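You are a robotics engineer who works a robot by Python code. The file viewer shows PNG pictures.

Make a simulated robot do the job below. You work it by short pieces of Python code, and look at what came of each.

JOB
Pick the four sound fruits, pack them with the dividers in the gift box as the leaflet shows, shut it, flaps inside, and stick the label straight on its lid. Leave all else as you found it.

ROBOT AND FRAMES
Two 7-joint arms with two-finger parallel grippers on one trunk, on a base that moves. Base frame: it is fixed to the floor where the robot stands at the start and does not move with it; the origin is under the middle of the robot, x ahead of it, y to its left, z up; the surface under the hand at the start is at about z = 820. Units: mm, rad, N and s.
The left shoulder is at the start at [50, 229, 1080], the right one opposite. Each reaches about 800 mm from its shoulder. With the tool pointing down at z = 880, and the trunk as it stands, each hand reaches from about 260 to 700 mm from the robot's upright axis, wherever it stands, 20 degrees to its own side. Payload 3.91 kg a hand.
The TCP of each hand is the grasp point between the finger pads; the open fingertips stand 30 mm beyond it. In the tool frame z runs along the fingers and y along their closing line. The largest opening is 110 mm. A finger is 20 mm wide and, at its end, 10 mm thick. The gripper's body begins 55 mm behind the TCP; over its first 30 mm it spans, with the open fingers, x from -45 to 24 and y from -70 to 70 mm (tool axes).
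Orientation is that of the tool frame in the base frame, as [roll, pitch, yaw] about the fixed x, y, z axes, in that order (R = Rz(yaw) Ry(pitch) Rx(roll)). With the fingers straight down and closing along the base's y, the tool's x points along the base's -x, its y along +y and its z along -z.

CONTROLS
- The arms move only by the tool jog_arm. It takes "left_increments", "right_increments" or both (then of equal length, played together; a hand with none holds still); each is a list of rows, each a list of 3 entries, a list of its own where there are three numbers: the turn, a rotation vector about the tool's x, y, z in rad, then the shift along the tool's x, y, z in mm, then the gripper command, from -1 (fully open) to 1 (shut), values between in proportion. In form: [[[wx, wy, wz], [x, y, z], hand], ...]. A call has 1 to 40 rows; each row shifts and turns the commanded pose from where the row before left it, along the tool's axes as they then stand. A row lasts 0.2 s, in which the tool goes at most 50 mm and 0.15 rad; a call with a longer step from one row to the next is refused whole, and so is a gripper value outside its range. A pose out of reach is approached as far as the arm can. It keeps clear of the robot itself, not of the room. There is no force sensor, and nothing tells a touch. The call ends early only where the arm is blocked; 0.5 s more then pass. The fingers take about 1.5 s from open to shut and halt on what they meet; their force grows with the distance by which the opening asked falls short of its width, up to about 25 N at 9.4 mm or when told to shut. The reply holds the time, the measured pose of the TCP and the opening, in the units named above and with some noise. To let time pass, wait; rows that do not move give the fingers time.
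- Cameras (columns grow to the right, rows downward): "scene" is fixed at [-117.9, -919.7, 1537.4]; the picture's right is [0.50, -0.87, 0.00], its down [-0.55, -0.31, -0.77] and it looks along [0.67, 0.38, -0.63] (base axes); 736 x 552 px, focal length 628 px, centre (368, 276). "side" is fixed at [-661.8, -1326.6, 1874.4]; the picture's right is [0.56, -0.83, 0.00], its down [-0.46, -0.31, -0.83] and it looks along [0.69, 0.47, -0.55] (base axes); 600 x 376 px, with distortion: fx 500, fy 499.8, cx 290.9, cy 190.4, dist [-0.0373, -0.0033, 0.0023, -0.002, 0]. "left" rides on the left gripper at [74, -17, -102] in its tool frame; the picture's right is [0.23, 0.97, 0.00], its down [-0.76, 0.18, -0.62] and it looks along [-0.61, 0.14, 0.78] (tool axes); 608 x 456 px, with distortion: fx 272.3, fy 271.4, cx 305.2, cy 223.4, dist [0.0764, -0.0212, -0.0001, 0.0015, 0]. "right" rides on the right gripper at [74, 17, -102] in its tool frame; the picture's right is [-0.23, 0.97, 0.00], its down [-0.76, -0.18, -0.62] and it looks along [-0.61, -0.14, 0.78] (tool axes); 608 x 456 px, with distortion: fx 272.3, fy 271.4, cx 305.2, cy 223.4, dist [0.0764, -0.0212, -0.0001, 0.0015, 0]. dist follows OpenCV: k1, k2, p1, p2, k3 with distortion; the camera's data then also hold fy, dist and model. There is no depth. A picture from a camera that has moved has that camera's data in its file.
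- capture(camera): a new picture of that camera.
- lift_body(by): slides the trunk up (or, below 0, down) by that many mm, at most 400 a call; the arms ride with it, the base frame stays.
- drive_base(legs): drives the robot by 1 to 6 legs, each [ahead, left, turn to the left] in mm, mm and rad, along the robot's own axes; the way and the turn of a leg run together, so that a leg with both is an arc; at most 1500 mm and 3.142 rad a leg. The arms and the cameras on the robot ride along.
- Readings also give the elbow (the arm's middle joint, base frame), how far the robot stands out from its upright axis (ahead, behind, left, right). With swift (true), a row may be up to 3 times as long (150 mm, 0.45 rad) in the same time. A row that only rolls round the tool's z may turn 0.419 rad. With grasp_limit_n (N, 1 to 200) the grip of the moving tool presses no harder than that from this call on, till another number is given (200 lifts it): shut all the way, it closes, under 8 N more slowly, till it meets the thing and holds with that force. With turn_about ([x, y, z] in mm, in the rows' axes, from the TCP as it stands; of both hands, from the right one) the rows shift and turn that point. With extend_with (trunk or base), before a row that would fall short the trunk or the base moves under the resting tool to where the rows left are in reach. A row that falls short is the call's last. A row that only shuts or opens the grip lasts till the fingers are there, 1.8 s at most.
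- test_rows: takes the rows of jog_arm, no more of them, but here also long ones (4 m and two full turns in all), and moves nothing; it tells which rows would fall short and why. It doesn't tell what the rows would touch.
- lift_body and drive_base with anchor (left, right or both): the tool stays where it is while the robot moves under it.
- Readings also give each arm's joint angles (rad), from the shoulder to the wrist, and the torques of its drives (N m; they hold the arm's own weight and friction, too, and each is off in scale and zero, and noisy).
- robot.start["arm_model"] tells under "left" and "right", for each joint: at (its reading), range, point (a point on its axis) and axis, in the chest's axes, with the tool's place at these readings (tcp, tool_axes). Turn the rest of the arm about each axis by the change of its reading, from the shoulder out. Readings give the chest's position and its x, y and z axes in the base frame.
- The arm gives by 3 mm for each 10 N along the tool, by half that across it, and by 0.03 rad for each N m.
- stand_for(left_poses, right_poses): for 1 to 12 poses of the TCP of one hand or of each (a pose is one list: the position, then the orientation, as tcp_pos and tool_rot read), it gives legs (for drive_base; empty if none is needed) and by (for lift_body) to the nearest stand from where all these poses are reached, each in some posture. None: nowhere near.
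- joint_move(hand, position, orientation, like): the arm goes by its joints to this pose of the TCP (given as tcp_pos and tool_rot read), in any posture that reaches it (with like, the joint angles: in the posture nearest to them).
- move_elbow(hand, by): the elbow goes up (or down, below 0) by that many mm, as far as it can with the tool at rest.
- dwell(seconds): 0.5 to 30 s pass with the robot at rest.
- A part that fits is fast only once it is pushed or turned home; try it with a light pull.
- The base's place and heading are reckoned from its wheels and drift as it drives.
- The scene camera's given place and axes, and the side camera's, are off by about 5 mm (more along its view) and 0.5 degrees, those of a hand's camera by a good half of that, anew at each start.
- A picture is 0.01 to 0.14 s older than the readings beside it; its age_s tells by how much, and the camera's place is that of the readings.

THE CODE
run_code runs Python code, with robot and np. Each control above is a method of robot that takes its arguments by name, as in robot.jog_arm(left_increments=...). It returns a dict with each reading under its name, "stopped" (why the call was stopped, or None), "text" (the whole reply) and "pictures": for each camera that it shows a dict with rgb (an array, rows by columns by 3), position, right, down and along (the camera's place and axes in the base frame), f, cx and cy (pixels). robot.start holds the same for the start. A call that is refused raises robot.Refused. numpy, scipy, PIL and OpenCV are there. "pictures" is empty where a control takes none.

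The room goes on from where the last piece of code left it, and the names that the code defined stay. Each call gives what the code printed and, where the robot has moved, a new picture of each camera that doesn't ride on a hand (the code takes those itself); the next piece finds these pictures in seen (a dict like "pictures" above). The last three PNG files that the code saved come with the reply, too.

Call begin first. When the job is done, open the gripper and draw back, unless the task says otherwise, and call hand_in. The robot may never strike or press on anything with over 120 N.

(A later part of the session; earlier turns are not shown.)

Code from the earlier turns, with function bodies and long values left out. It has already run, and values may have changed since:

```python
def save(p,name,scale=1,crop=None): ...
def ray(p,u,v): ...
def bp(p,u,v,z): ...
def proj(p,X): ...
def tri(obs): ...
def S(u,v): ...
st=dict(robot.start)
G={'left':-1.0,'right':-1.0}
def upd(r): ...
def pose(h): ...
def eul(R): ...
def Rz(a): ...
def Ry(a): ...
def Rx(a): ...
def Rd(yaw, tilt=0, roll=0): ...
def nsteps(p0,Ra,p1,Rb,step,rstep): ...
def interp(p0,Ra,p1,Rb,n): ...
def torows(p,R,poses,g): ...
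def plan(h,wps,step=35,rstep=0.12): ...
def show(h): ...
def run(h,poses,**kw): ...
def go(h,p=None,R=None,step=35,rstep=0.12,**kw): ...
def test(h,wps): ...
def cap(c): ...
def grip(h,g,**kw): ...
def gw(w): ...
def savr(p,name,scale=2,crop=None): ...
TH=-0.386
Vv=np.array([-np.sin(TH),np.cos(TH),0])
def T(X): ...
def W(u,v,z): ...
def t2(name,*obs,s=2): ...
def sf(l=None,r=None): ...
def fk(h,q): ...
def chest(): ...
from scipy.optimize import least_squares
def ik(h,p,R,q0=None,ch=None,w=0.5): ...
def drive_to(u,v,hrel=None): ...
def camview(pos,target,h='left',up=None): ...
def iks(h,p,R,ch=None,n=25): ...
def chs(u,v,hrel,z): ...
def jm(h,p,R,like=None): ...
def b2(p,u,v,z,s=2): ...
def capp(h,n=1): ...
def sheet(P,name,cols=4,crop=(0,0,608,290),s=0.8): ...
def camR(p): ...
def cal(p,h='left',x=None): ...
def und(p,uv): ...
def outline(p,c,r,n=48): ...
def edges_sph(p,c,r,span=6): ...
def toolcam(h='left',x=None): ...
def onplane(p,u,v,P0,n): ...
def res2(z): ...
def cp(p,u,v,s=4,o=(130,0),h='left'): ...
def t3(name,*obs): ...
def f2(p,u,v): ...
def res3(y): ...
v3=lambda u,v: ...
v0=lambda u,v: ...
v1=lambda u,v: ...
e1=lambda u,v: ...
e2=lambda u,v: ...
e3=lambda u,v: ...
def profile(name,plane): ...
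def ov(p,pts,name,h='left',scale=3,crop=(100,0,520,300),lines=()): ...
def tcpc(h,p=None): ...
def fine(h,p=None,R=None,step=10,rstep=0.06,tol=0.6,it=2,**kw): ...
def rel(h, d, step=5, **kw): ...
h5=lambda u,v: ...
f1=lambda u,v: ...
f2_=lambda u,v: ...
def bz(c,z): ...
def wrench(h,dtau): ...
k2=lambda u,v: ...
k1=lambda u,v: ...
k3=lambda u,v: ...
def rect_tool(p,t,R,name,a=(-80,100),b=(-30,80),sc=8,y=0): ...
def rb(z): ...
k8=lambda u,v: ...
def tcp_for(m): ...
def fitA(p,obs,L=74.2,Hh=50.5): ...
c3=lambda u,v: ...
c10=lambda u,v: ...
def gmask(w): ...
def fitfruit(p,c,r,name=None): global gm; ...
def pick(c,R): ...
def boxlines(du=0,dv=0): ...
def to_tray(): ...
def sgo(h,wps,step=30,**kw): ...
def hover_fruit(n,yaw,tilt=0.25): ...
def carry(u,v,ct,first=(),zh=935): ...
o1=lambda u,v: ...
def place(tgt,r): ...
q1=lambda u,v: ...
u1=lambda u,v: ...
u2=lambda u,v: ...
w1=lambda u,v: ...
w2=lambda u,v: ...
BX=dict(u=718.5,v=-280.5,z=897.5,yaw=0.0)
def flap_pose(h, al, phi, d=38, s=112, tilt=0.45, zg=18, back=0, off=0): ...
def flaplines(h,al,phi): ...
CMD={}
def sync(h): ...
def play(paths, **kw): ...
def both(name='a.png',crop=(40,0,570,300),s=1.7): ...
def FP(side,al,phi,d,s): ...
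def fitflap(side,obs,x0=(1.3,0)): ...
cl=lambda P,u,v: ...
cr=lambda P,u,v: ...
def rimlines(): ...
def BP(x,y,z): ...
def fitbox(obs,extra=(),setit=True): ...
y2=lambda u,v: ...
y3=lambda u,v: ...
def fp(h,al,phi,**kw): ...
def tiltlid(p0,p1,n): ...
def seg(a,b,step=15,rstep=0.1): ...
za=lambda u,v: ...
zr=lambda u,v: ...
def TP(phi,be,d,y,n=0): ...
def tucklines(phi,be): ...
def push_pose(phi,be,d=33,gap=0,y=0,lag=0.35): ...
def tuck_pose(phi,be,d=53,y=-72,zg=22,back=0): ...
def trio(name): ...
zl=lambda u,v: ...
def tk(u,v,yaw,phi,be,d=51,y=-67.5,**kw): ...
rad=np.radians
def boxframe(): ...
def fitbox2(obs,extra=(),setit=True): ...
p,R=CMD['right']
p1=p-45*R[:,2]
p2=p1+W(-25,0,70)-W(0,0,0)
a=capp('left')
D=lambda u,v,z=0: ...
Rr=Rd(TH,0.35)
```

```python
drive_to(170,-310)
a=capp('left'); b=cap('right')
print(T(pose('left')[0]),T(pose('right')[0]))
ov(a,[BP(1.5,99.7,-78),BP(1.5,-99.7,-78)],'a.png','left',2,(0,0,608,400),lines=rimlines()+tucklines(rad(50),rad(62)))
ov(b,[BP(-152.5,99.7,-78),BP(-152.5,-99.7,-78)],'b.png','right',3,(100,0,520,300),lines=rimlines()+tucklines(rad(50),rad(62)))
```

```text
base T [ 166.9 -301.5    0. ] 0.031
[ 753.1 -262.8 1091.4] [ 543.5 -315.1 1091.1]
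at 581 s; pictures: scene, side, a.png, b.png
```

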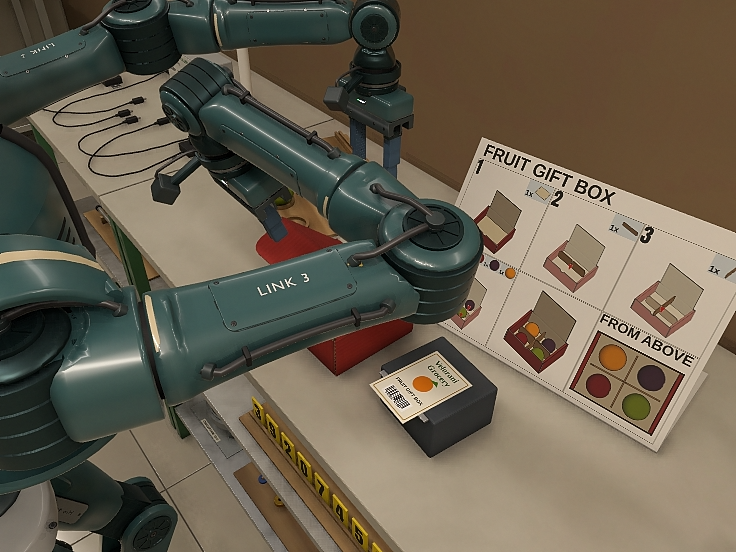

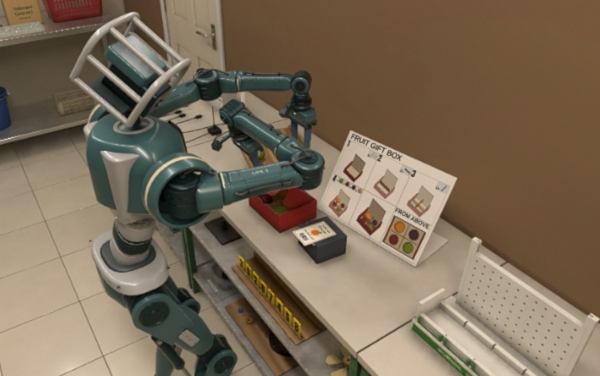

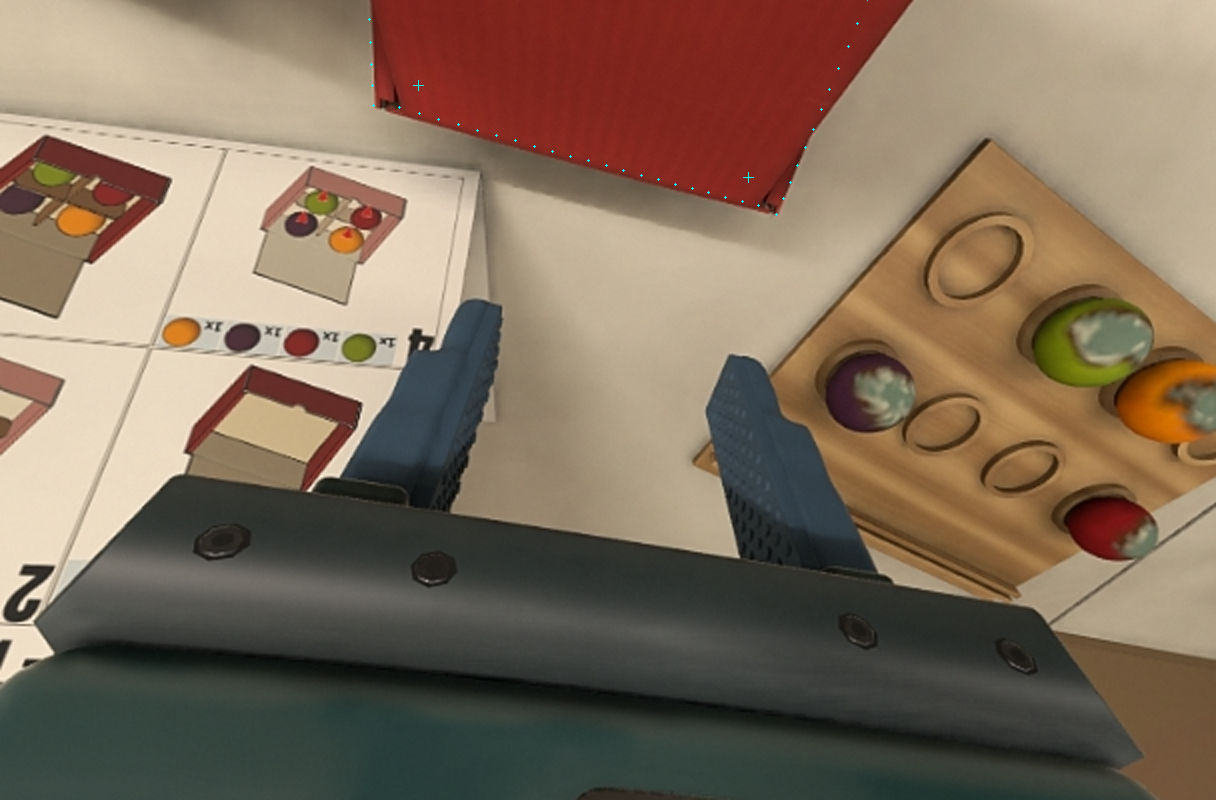

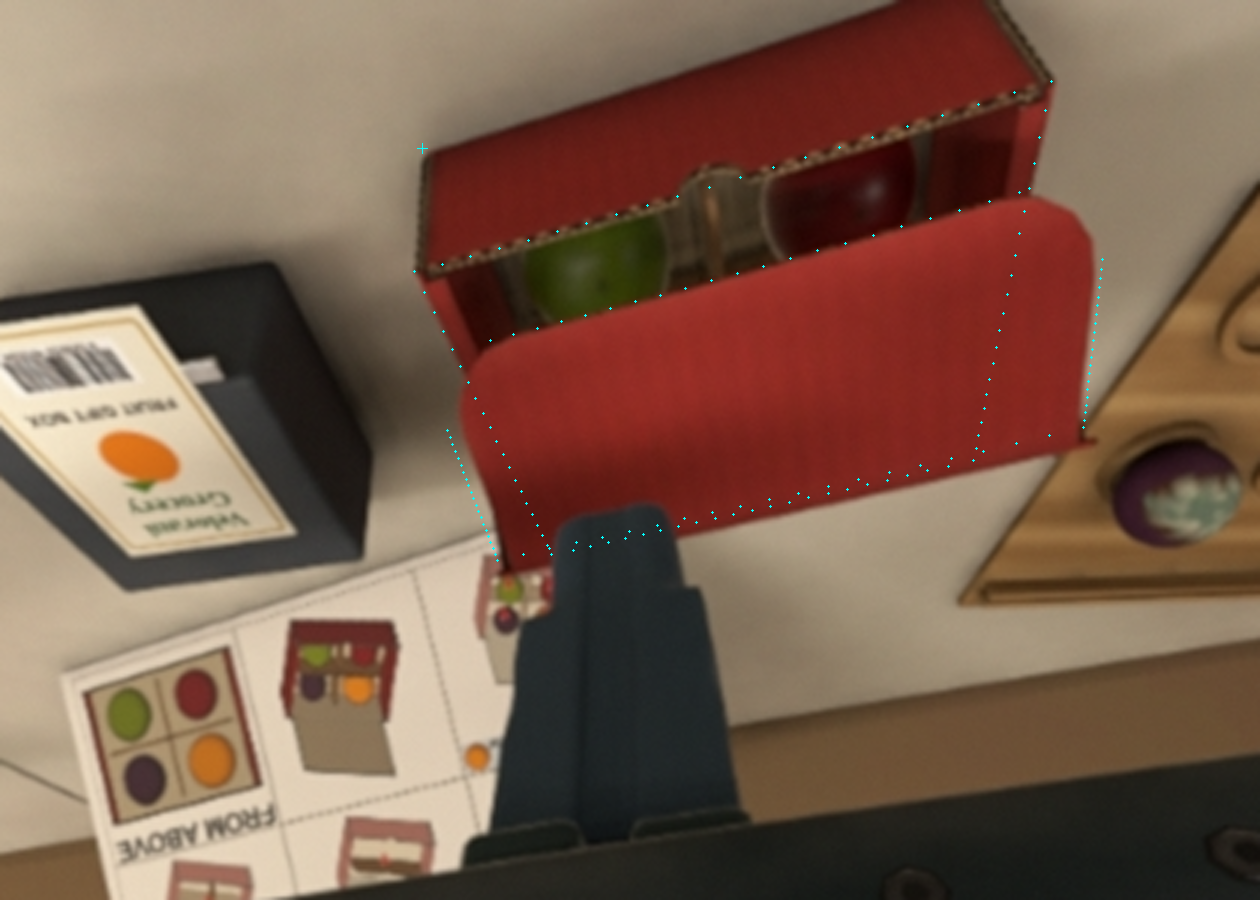

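```python
o=(100,0)
obs=[(cp(a,376,106,2,(0,0)),lambda e:BP(1.5,-99.7,-1.5)),(cp(a,779,214,2,(0,0)),lambda e:BP(1.5,99.7,-1.5)),
(cp(b,1052,84,3,o,'right'),lambda e:BP(-152.5,99.7,-1.5)),(cp(b,418,272,3,o,'right'),lambda e:BP(-152.5,-99.7,-1.5)),
(cp(b,425,154,3,o,'right'),lambda e:BP(-152.5,-99.7,-77.5)),
(cp(b,507,571,3,o,'right'),lambda e:TP(e[0],e[1],0,-86,1.5)),(cp(b,1082,441,3,o,'right'),lambda e:TP(e[0],e[1],0,86,1.5)),
(cp(b,520,335,3,o,'right'),lambda e:TP(e[0],e[1],63,-66,1.5)),(cp(b,1012,200,3,o,'right'),lambda e:TP(e[0],e[1],63,66,1.5))]
x=fitbox(obs,(rad(50),rad(62)))
print('leaflet corner',bz(cp(a,480,171,2,(0,0)),820))
c=cap('scene')
for uv in [(482,138),(450,222),(414,308)]:
    X=onplane(c,*uv,W(0,-322,0),Vv) if False else None
```

```text
box [ 743.8 -275.8] 0.0114 extra deg [49.1 76.7] [-0.   1.  -0.9  2.2  1.8 -0.2  0.7 -0.3  0.7 -2.  -1.1 -1.1  3.6 -1.
 -4.3  1.7 -1.7  1. ]
leaflet corner [ 780.6 -339.1  820. ]
at 581 s; pictures: none, as the robot has not moved
```

```python
BX.update(u=744,v=-276,yaw=0.012)
Rl=Rd(TH+0.012)
sgo('left',[(BP(20,0,150),Rl),(BP(20,0,55),Rl)],step=20)
a=capp('left')
ov(a,[],'a.png','left',2,(0,0,608,400),lines=rimlines())
b=cap('right'); save(b,'b.png',2)
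```

```text
at 584 s; pictures: scene, side, a.png, b.png
```

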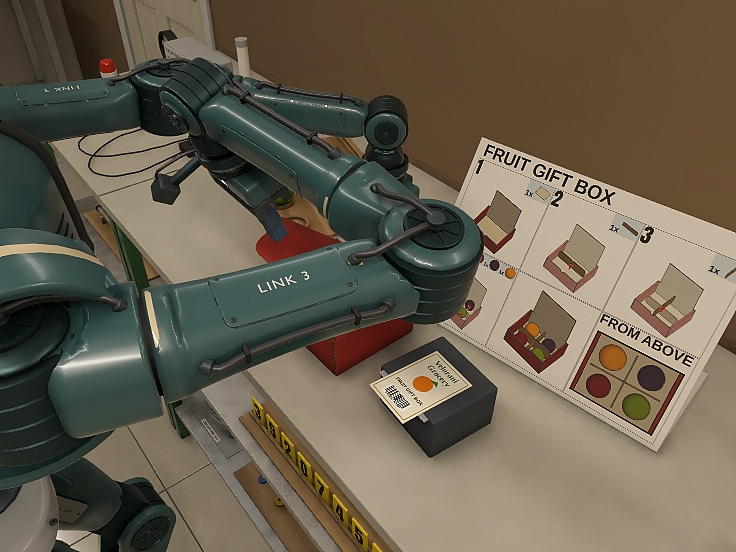

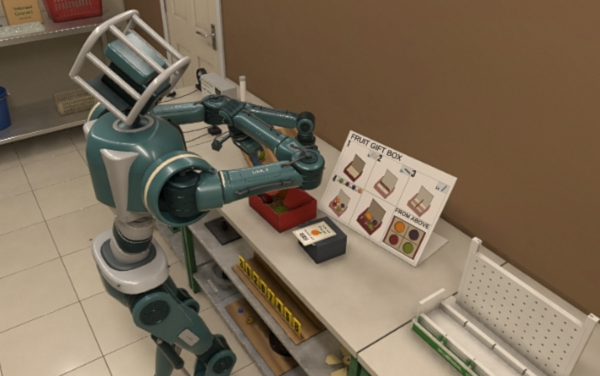

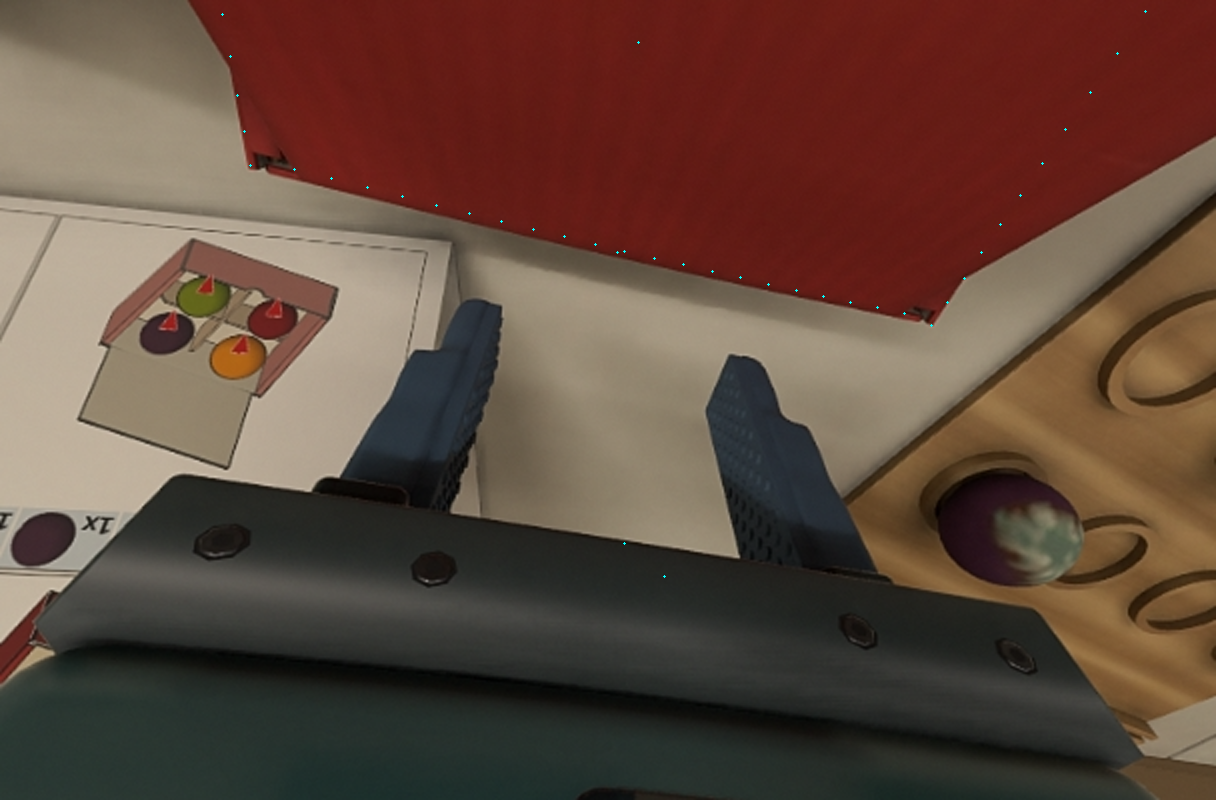

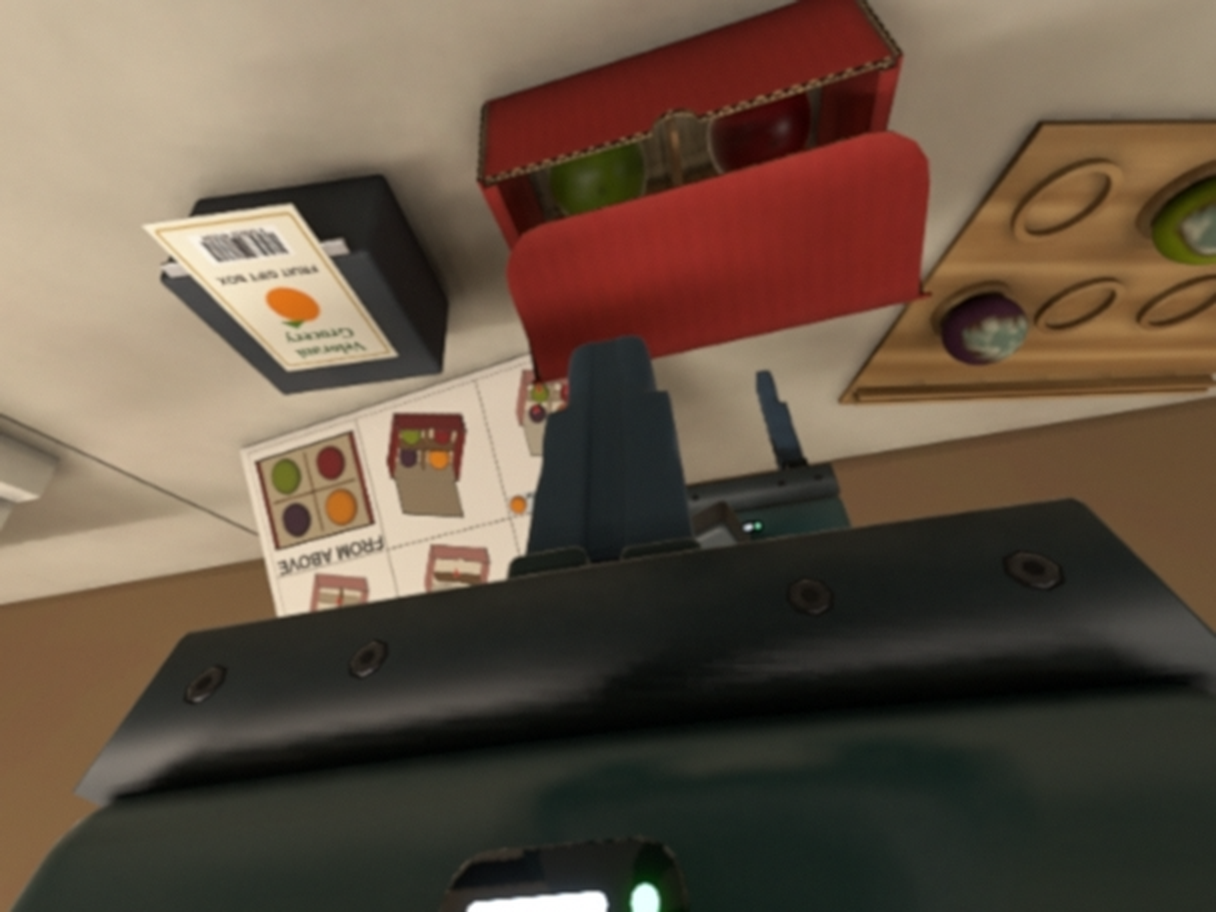

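```python
Rl=Rd(TH+0.0)
sync('left')
p1=BP(20,0,-2.5); p2=W(722+11.5,-277,895)
print(test('left',[(p1,Rl),(p2,Rl)]))
play({'left':seg(CMD['left'],(p1,Rl),10)})
tq0=np.array(st['left_joint torques'])
play({'left':seg(CMD['left'],(p2,Rl),3)})
BX.update(u=722,v=-276,yaw=0.0)
a=capp('left'); b=cap('right')
ov(a,[],'a.png','left',2,(0,0,608,400),lines=rimlines())
ov(b,[BP(-152.5,99.7,-78),BP(-152.5,-99.7,-78)],'b.png','right',3,(100,0,520,300),lines=rimlines()+tucklines(rad(49.3),rad(62)))
```

```text
every row is in reach
left err [-1.  -0.5 -1.5] [-0.001  0.001 -0.002] w 60.0 tq [15.59, -0.6, 3.14, -2.04, -0.03, -0.02, -0.02]
left err [-1.4 -0.4 -1.5] [-0.002 -0.001 -0.003] w 60.0 tq [15.09, -1.43, 4.5, -1.26, 0.27, -0.23, 0.04]
at 589 s; pictures: scene, side, a.png, b.png
```

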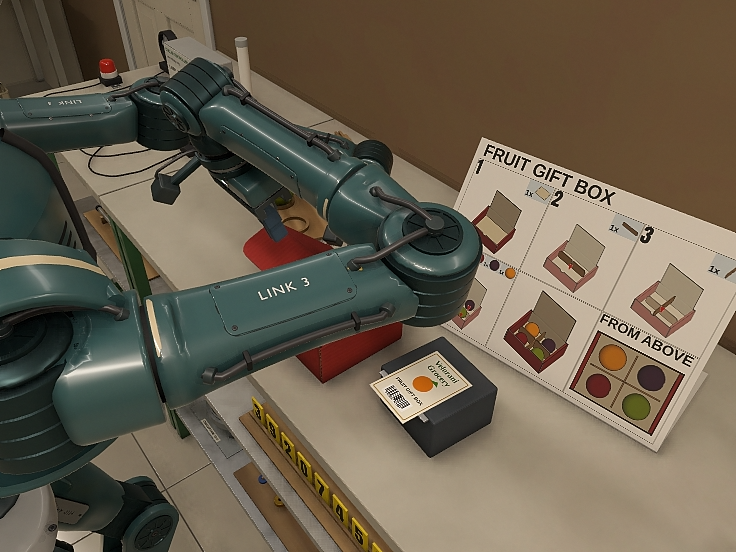

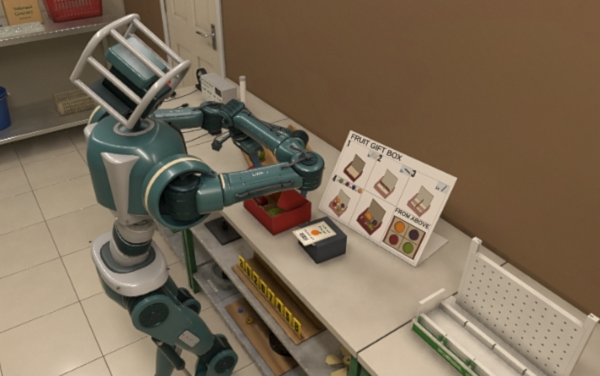

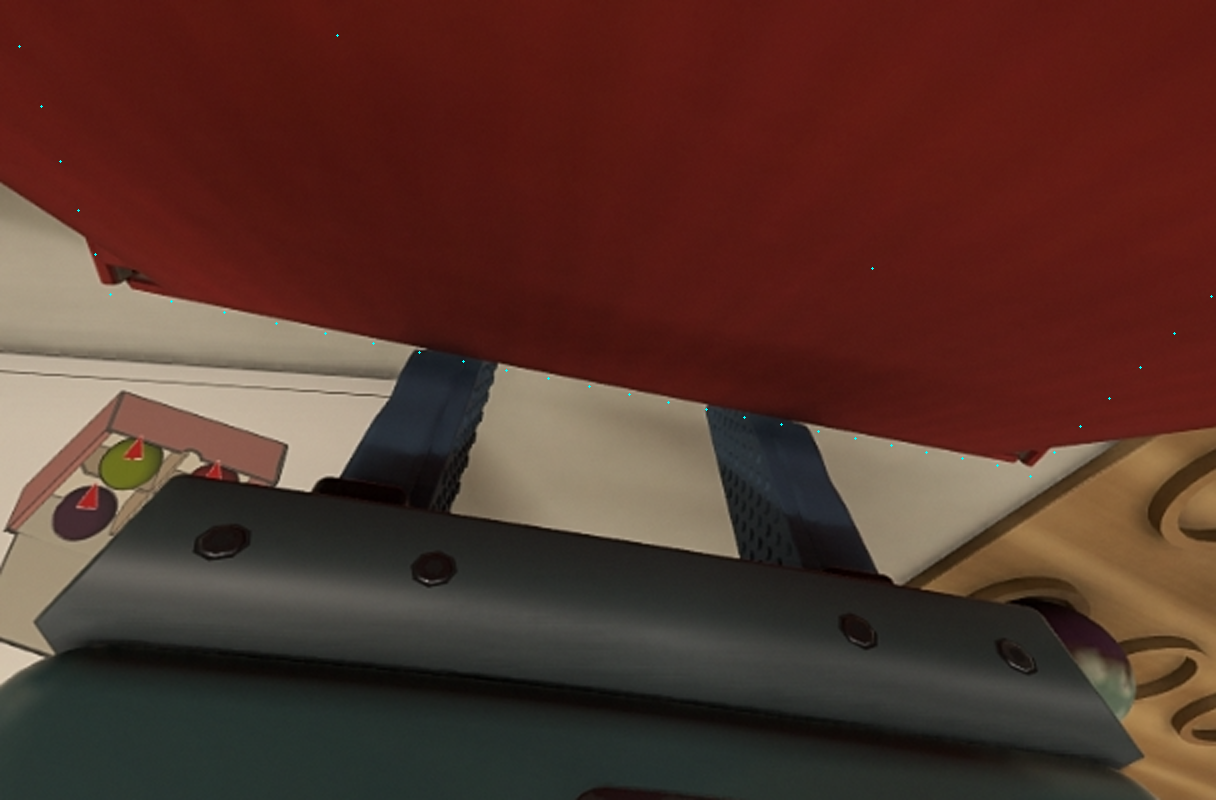

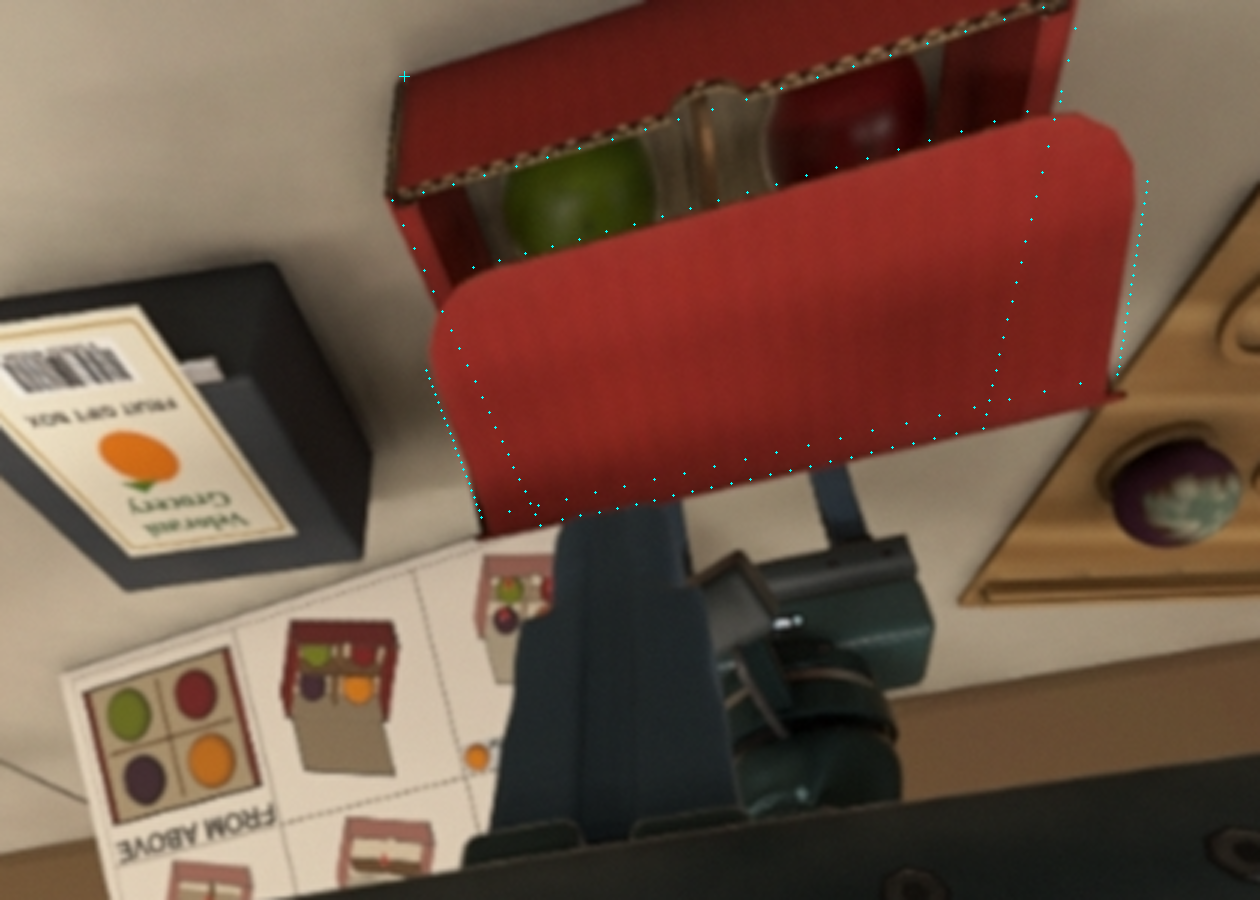

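```python
o=(100,0)
obs=[(cp(a,104,284,2,(0,0)),lambda e:BP(1.5,-99.7,-1.5)),(cp(a,1034,466,2,(0,0)),lambda e:BP(1.5,99.7,-1.5)),
(cp(b,386,198,3,o,'right'),lambda e:BP(-152.5,-99.7,-1.5)),
(cp(b,400,78,3,o,'right'),lambda e:BP(-152.5,-99.7,-77.5)),
(cp(b,480,537,3,o,'right'),lambda e:TP(e[0],rad(62),0,-88,1.5)),(cp(b,1120,396,3,o,'right'),lambda e:TP(e[0],rad(62),0,88,1.5))]
x=fitbox(obs,(rad(50),))
sync('right')
ph0=x[3]
P1=push_pose(ph0,rad(62),d=35,gap=45,lag=0.22); P2=push_pose(ph0,rad(62),d=35,gap=12,lag=0.22)
print(T(P1[0]),T(P2[0]),test('right',[P1,P2]))
play({'right':seg(CMD['right'],P1,15)+seg(P1,P2,8)})
b=capp('right'); c=cap('scene')
ov(b,[TP(ph0,rad(62),35,0,1.5)],'b.png','right',2,(0,0,608,400),lines=rimlines()+tucklines(ph0,rad(62)))
print(T(st['right_elbow']))
```

```text
box [ 719.8 -276.8] 0.0056 extra deg [46.7] [-0.8  1.7  0.1  1.1 -0.4 -0.6 -1.  -1.7 -2.4  1.2  2.8 -0.7]
[ 552.3 -277.7 1058.8] [ 562.9 -277.7 1027.5] every row is in reach
right err [-0.3  0.9 -0.6] [-0.006  0.002 -0.004] w 0.1 tq [17.27, 0.45, 6.22, 0.78, -0.16, -0.01, 0.02]
[ 533.1 -576.8 1189.4]
at 592 s; pictures: scene, side, b.png
```

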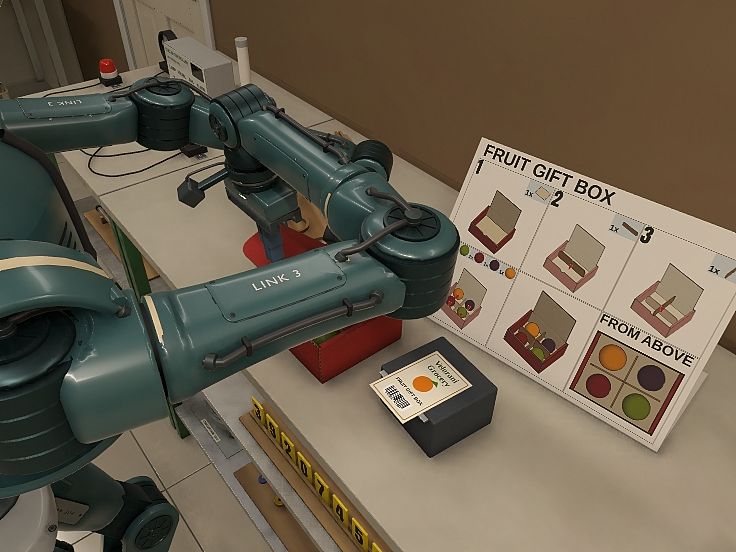

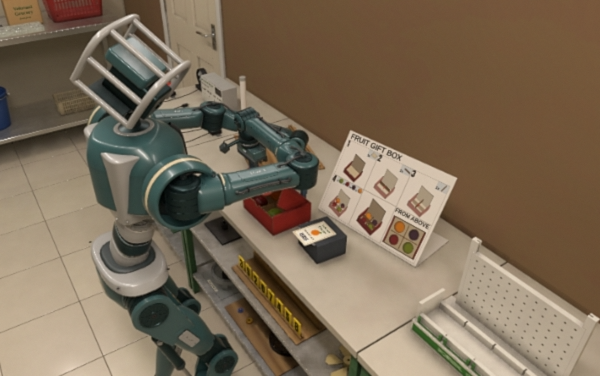

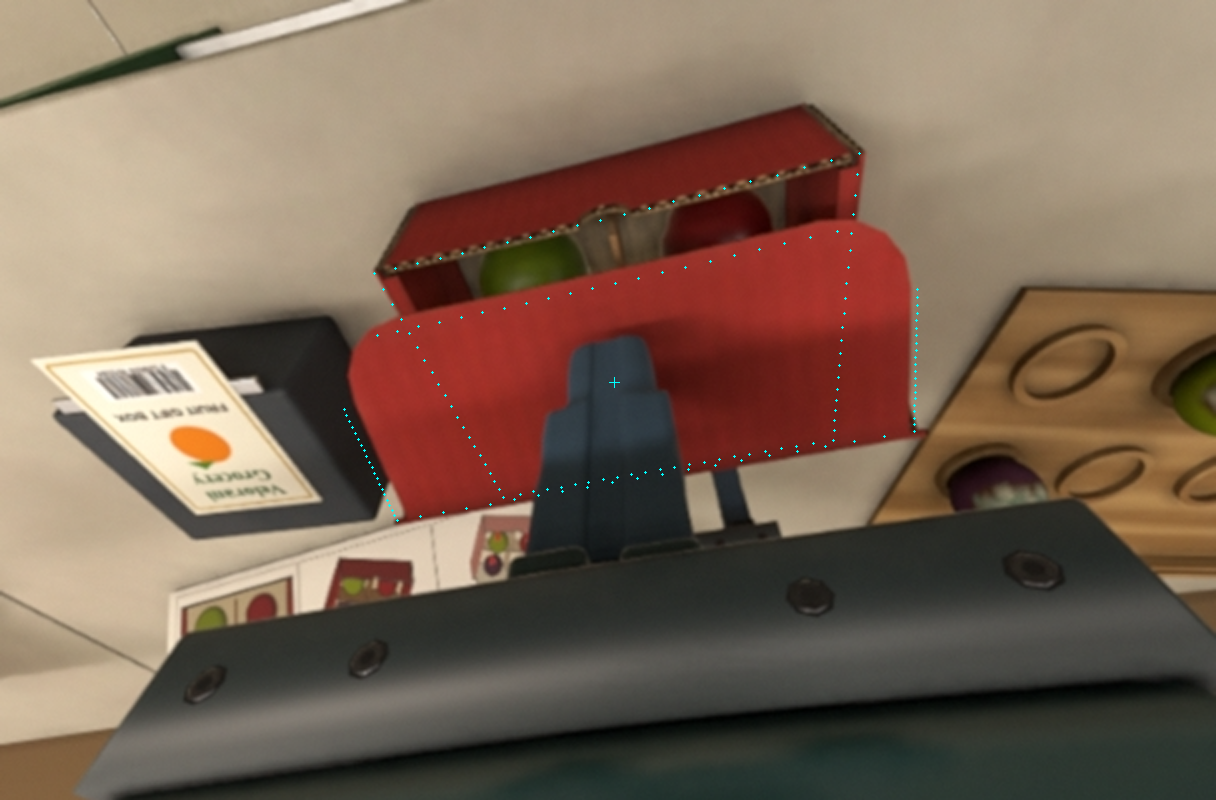

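```python
def LP(phi,y,s,n=0):
    O,Rb=boxframe(); return O+Rb@Ry(-phi)@np.array([n,y,s])
def lidlines(phi): return [(LP(phi,-89.5,15,1.5),LP(phi,-89.5,70,1.5)),(LP(phi,89.5,15,1.5),LP(phi,89.5,70,1.5))]
def lidfit(a,pts,s=2):
    # pts: pixels (scale s) on the right (-y) and left (+y) lid edge
    def f(z):
        r=[]
        for k,(u,v,sg) in enumerate(pts):
            c_=cp(a,u,v,s,(0,0)); r+=list(proj(c_[0],LP(z[0],sg*89.5,z[1+k],1.0))-[c_[1],c_[2]])
        return r
    s_=least_squares(f,[rad(55)]+[50]*len(pts)); print('phi',np.degrees(s_.x[0]).round(1),s_.x[1:].round(0),np.round(s_.fun,1)); return s_.x[0]
lidfit(a,[(0,183,-1),(1216,428,1)])
tq0=np.array(st['right_joint torques'])
path=[push_pose(rad(49),rad(62),d=35,gap=g,lag=0.22) for g in (8,4,0)]
path+=[push_pose(rad(49+3*t),rad(62+23*t),d=35,lag=0.22+0.06*t) for t in np.linspace(0,1,9)[1:]]
print(test('right',[path[2],path[-1]]))
play({'right':path})
a=capp('left'); b=cap('right')
ov(a,[],'a.png','left',2,(0,0,608,400),lines=rimlines()+lidlines(rad(52)))
ov(b,[],'b.png','right',2,(0,0,608,400),lines=rimlines()+tucklines(rad(52),rad(85)))
```

```text
phi 51.3 [32. 38.] [-1.1  1.4 -0.3 -1.8]
every row is in reach
right err [-2.1 -0.3  1.2] [-0.006  0.002 -0.001] w 0.1 tq [15.78, 0.26, 5.48, 0.08, -0.74, 0.0, 0.0]
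at 595 s; pictures: scene, side, a.png, b.png
```

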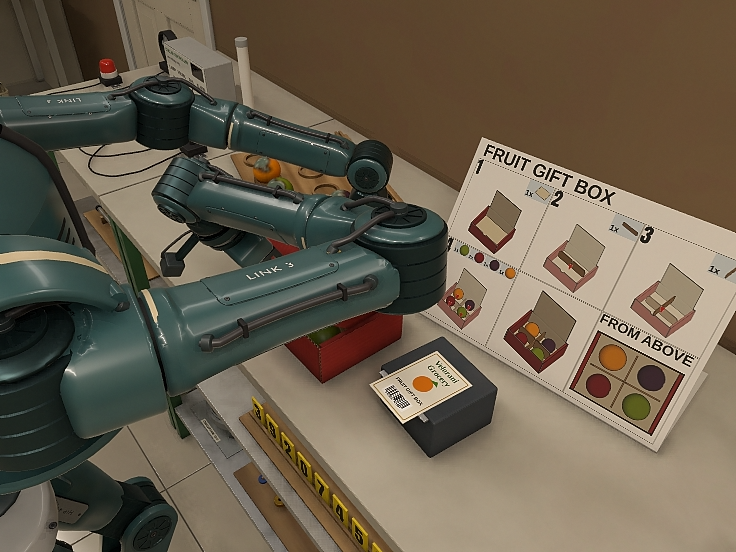

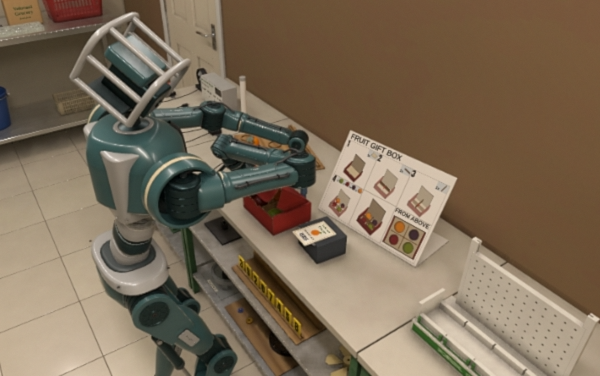

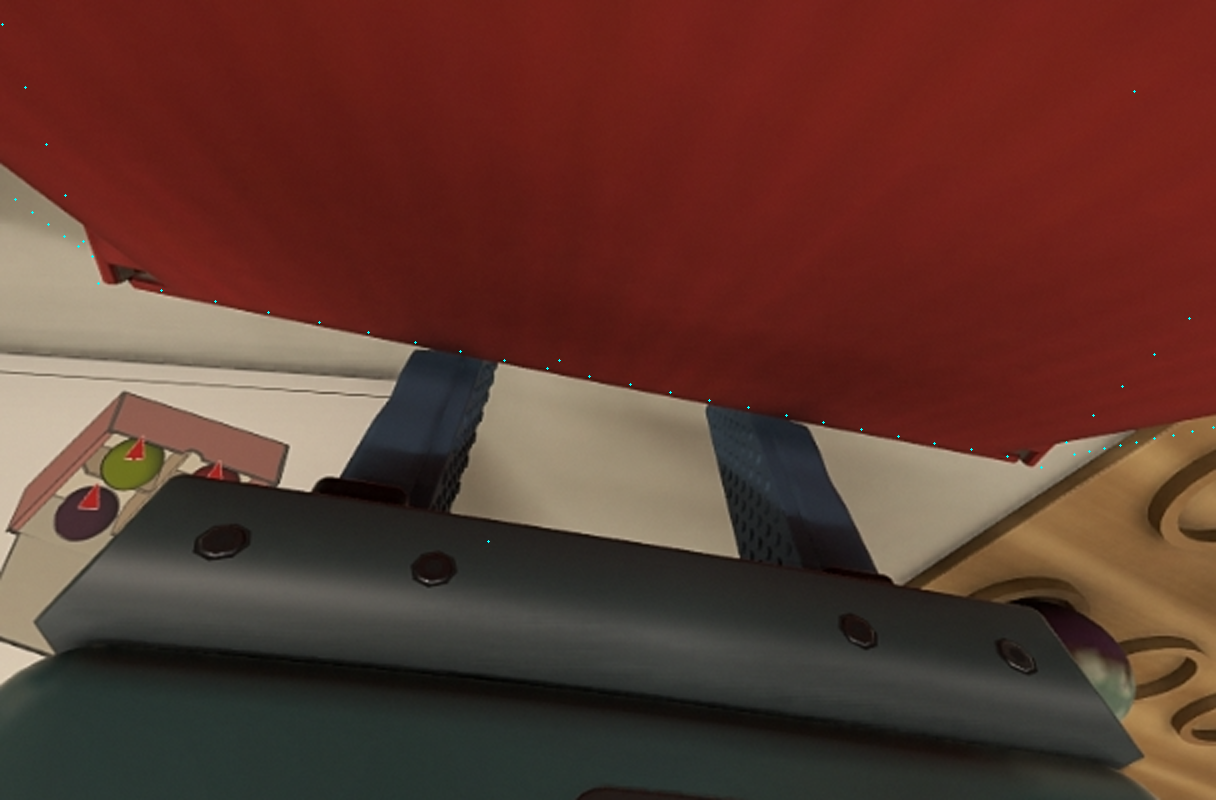

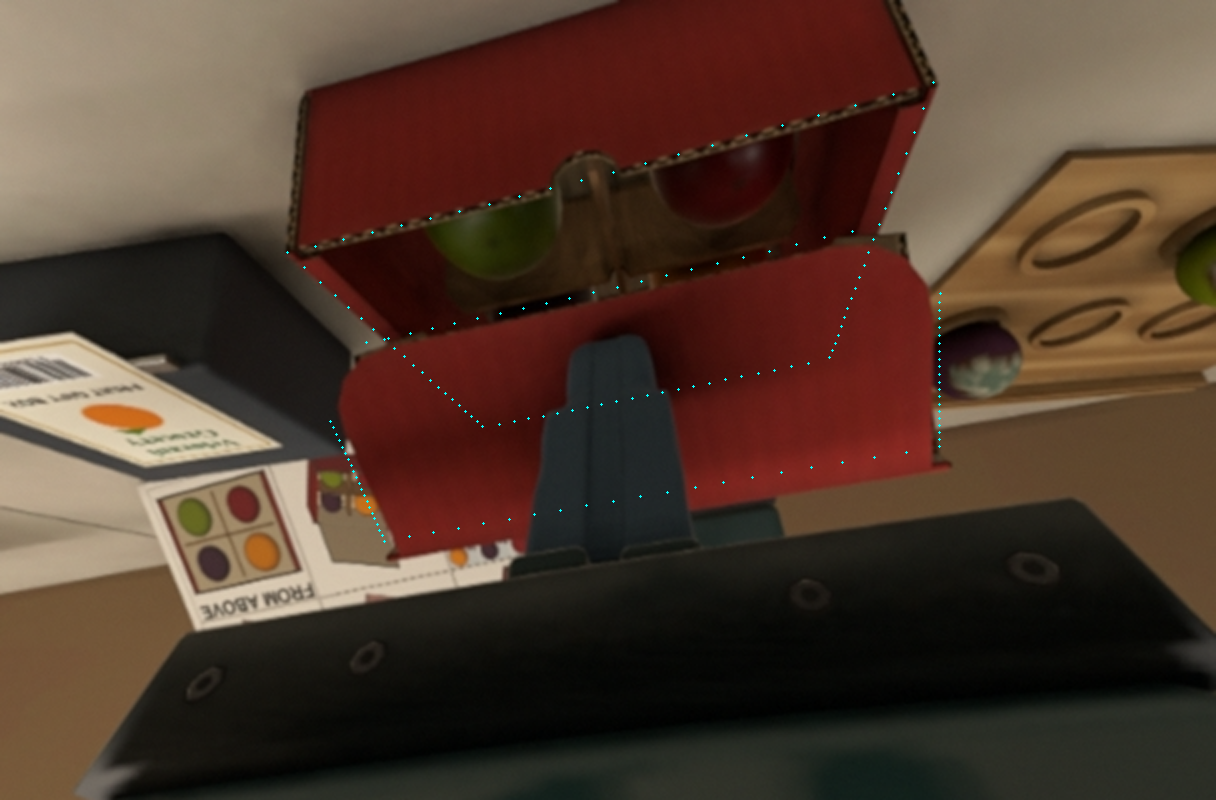

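```python
lidfit(a,[(0,162,-1),(1216,414,1)])
def tuckfit(b,pts,s=2,o=(0,0),x0=(55,90)):
    # pts: (u,v,d,y or None)
    free=[k for k,p_ in enumerate(pts) if p_[3] is None]
    def f(z):
        r=[]
        for k,(u,v,d,y) in enumerate(pts):
            if y is None: y=z[2+free.index(k)]
            c_=cp(b,u,v,s,o,'right'); r+=list(proj(c_[0],TP(z[0],z[1],d,y,1.5))-[c_[1],c_[2]])
        return r
    s_=least_squares(f,[rad(x0[0]),rad(x0[1])]+[0]*len(free)); print('phi,be',np.degrees(s_.x[:2]).round(1),s_.x[2:].round(0),np.round(s_.fun,1)); return s_.x[:2]
tuckfit(b,[(393,557,-1.5,-88),(945,464,-1.5,88),(450,332,63,None),(800,255,63,None)])
c=cap('scene'); s_=cap('side')
save(s_,'c.png',6,(220,150,340,250))
save(b,'b.png',4,(150,80,500,300))
```

```text
phi 55.4 [32. 37.] [-1.2  1.4 -0.5 -1.9]
phi,be [50.7 90.9] [-43.  54.] [-5.9 -0.   2.7 -0.7  0.4  1.7  0.1  0.5]
at 595 s; pictures: c.png, b.png
```

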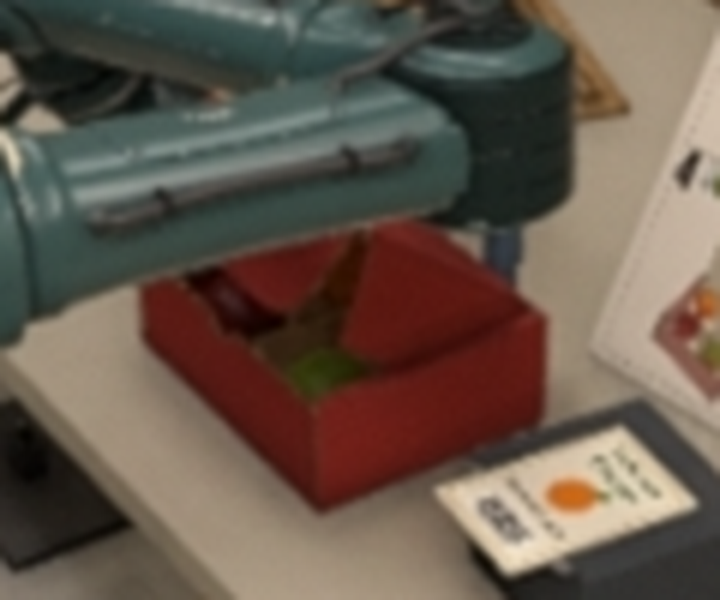

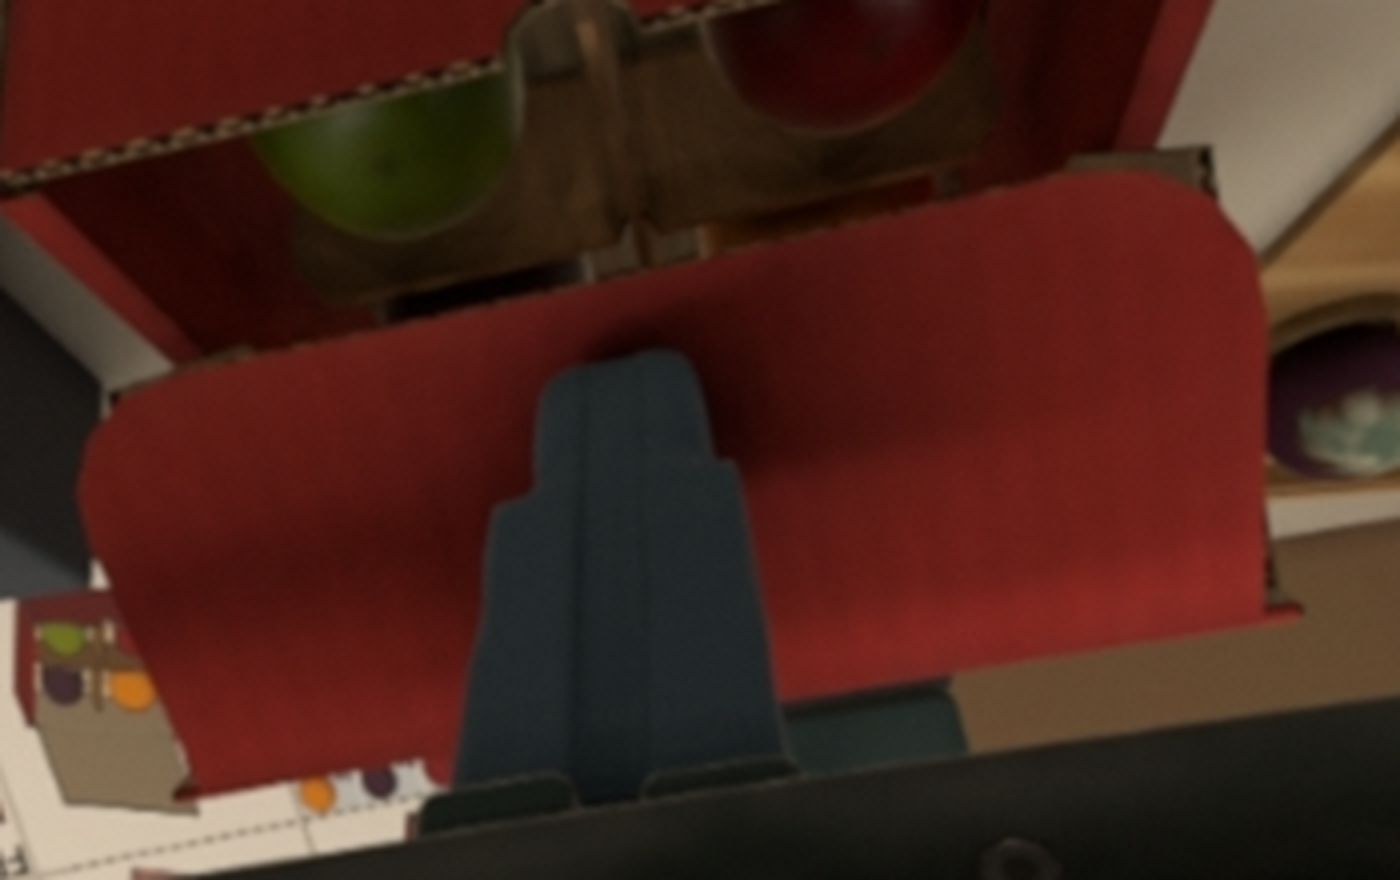

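```python
path=[push_pose(rad(52+3*t),rad(85+24*t),d=35,lag=0.28+0.07*t) for t in np.linspace(0,1,9)[1:]]
end=push_pose(rad(69),rad(108),d=35,lag=0.35)
print(test('right',[path[-1],end]))
play({'right':path})
a=capp('left'); b=cap('right')
ov(a,[],'a.png','left',2,(0,0,608,400),lines=rimlines()+lidlines(rad(58)))
ov(b,[],'b.png','right',2,(0,0,608,400),lines=rimlines()+tucklines(rad(55),rad(107)))
print(T(st['right_elbow']))
```

```text
every row is in reach
right err [-0.4  0.2  1. ] [-0.003 -0.001 -0.005] w 0.1 tq [13.49, -0.44, 4.96, 0.49, -0.79, -0.15, 0.03]
[ 535.6 -530.7 1172.1]
at 598 s; pictures: scene, side, a.png, b.png
```

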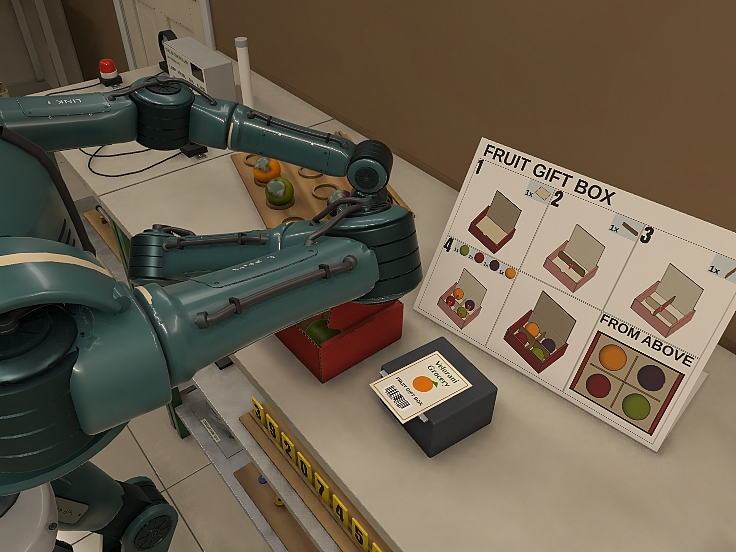

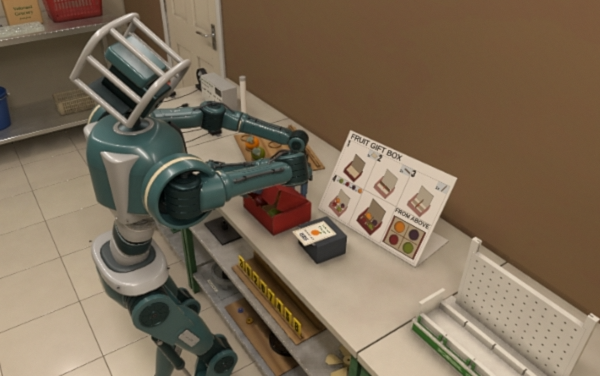

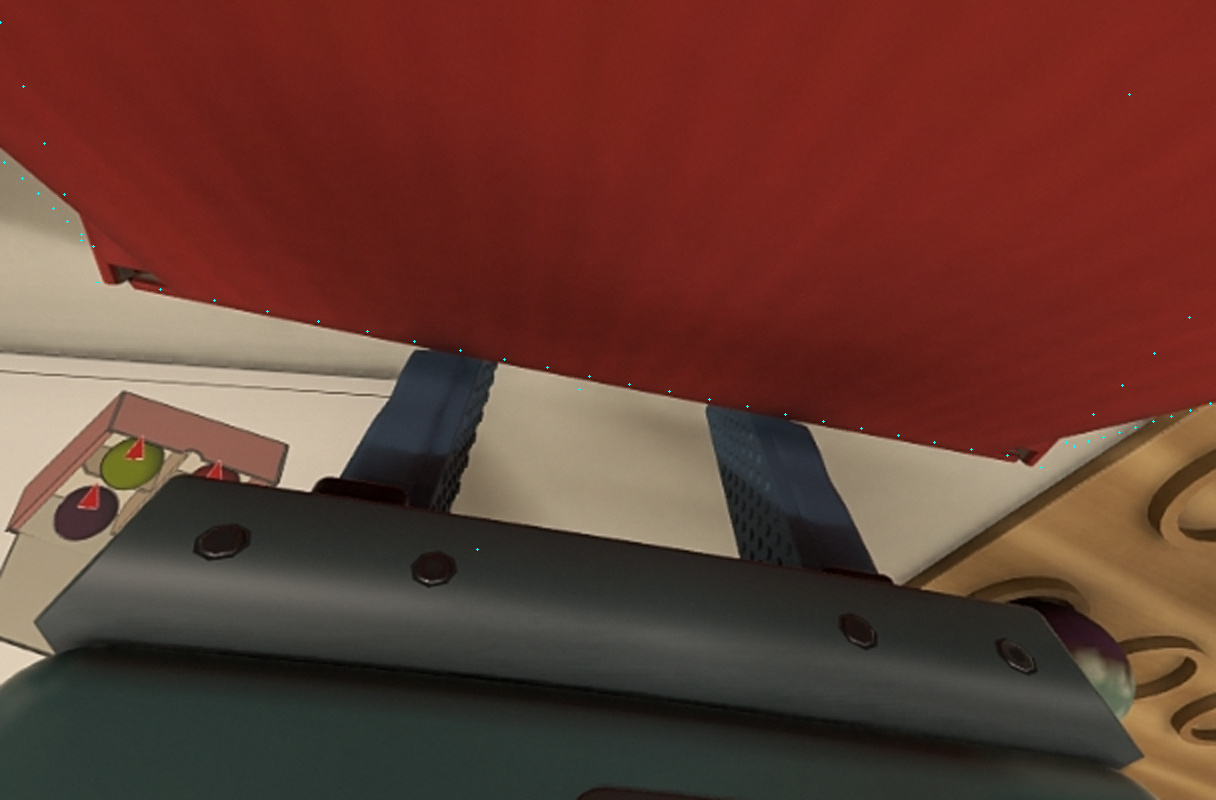

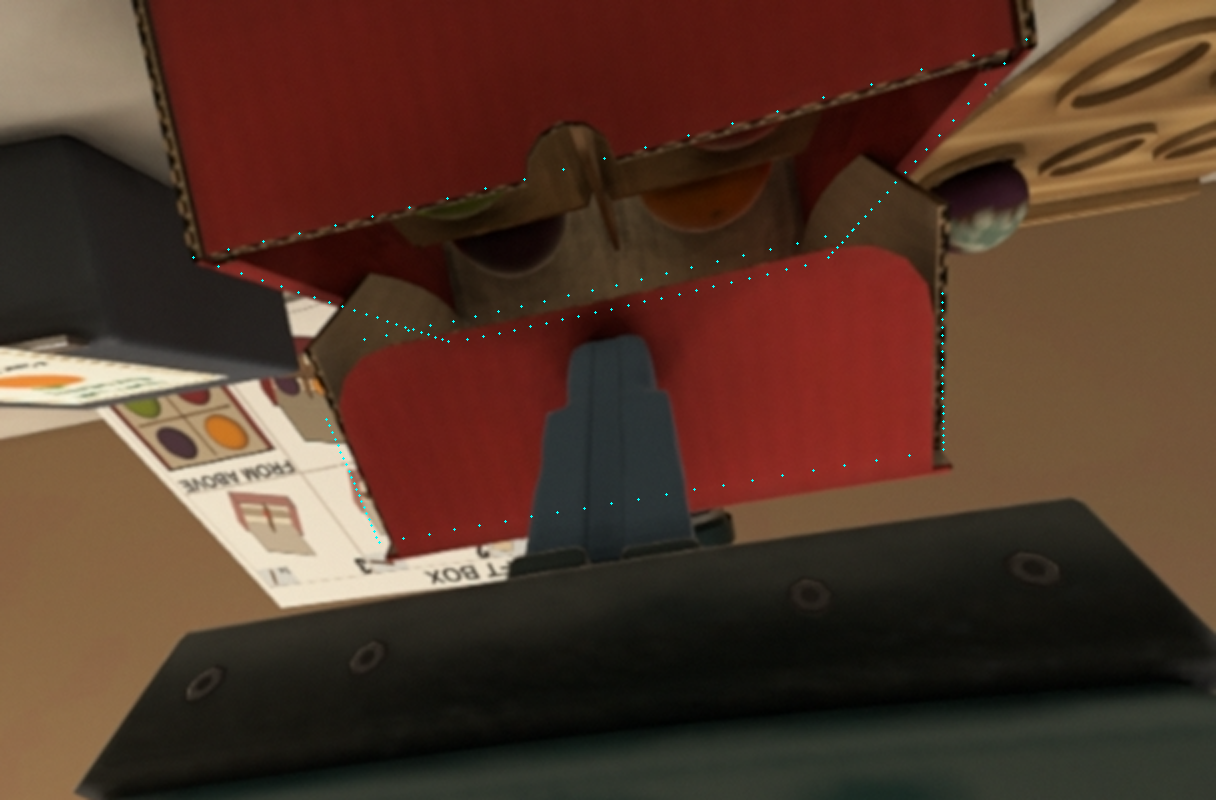

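```python
path=[push_pose(rad(55+8*t),rad(109-0.5*t),d=35,lag=0.35) for t in np.linspace(0,1,7)[1:]]
play({'right':path})
b=capp('right'); ov(b,[],'a.png','right',2,(0,0,608,400),lines=rimlines())
path=[push_pose(rad(63+6*t),rad(108.5-1*t),d=35,lag=0.35+0.05*t) for t in np.linspace(0,1,7)[1:]]
play({'right':path})
a=capp('left'); b=cap('right')
ov(b,[],'b.png','right',2,(0,0,608,400),lines=rimlines()+tucklines(rad(69),rad(107)))
c=cap('scene'); save(c,'c.png',5,(250,250,430,400))
```

```text
right err [-1.1  1.3 -0.5] [-0.004  0.     0.002] w 0.1 tq [15.07, 0.72, 4.85, 1.16, -0.94, -0.28, 0.0]
right err [-1.1  0.4  0.1] [-0.006 -0.001  0.   ] w 0.1 tq [13.59, -0.32, 3.83, 1.29, -0.76, -0.43, 0.03]
at 602 s; pictures: scene, side, a.png, b.png, c.png
```

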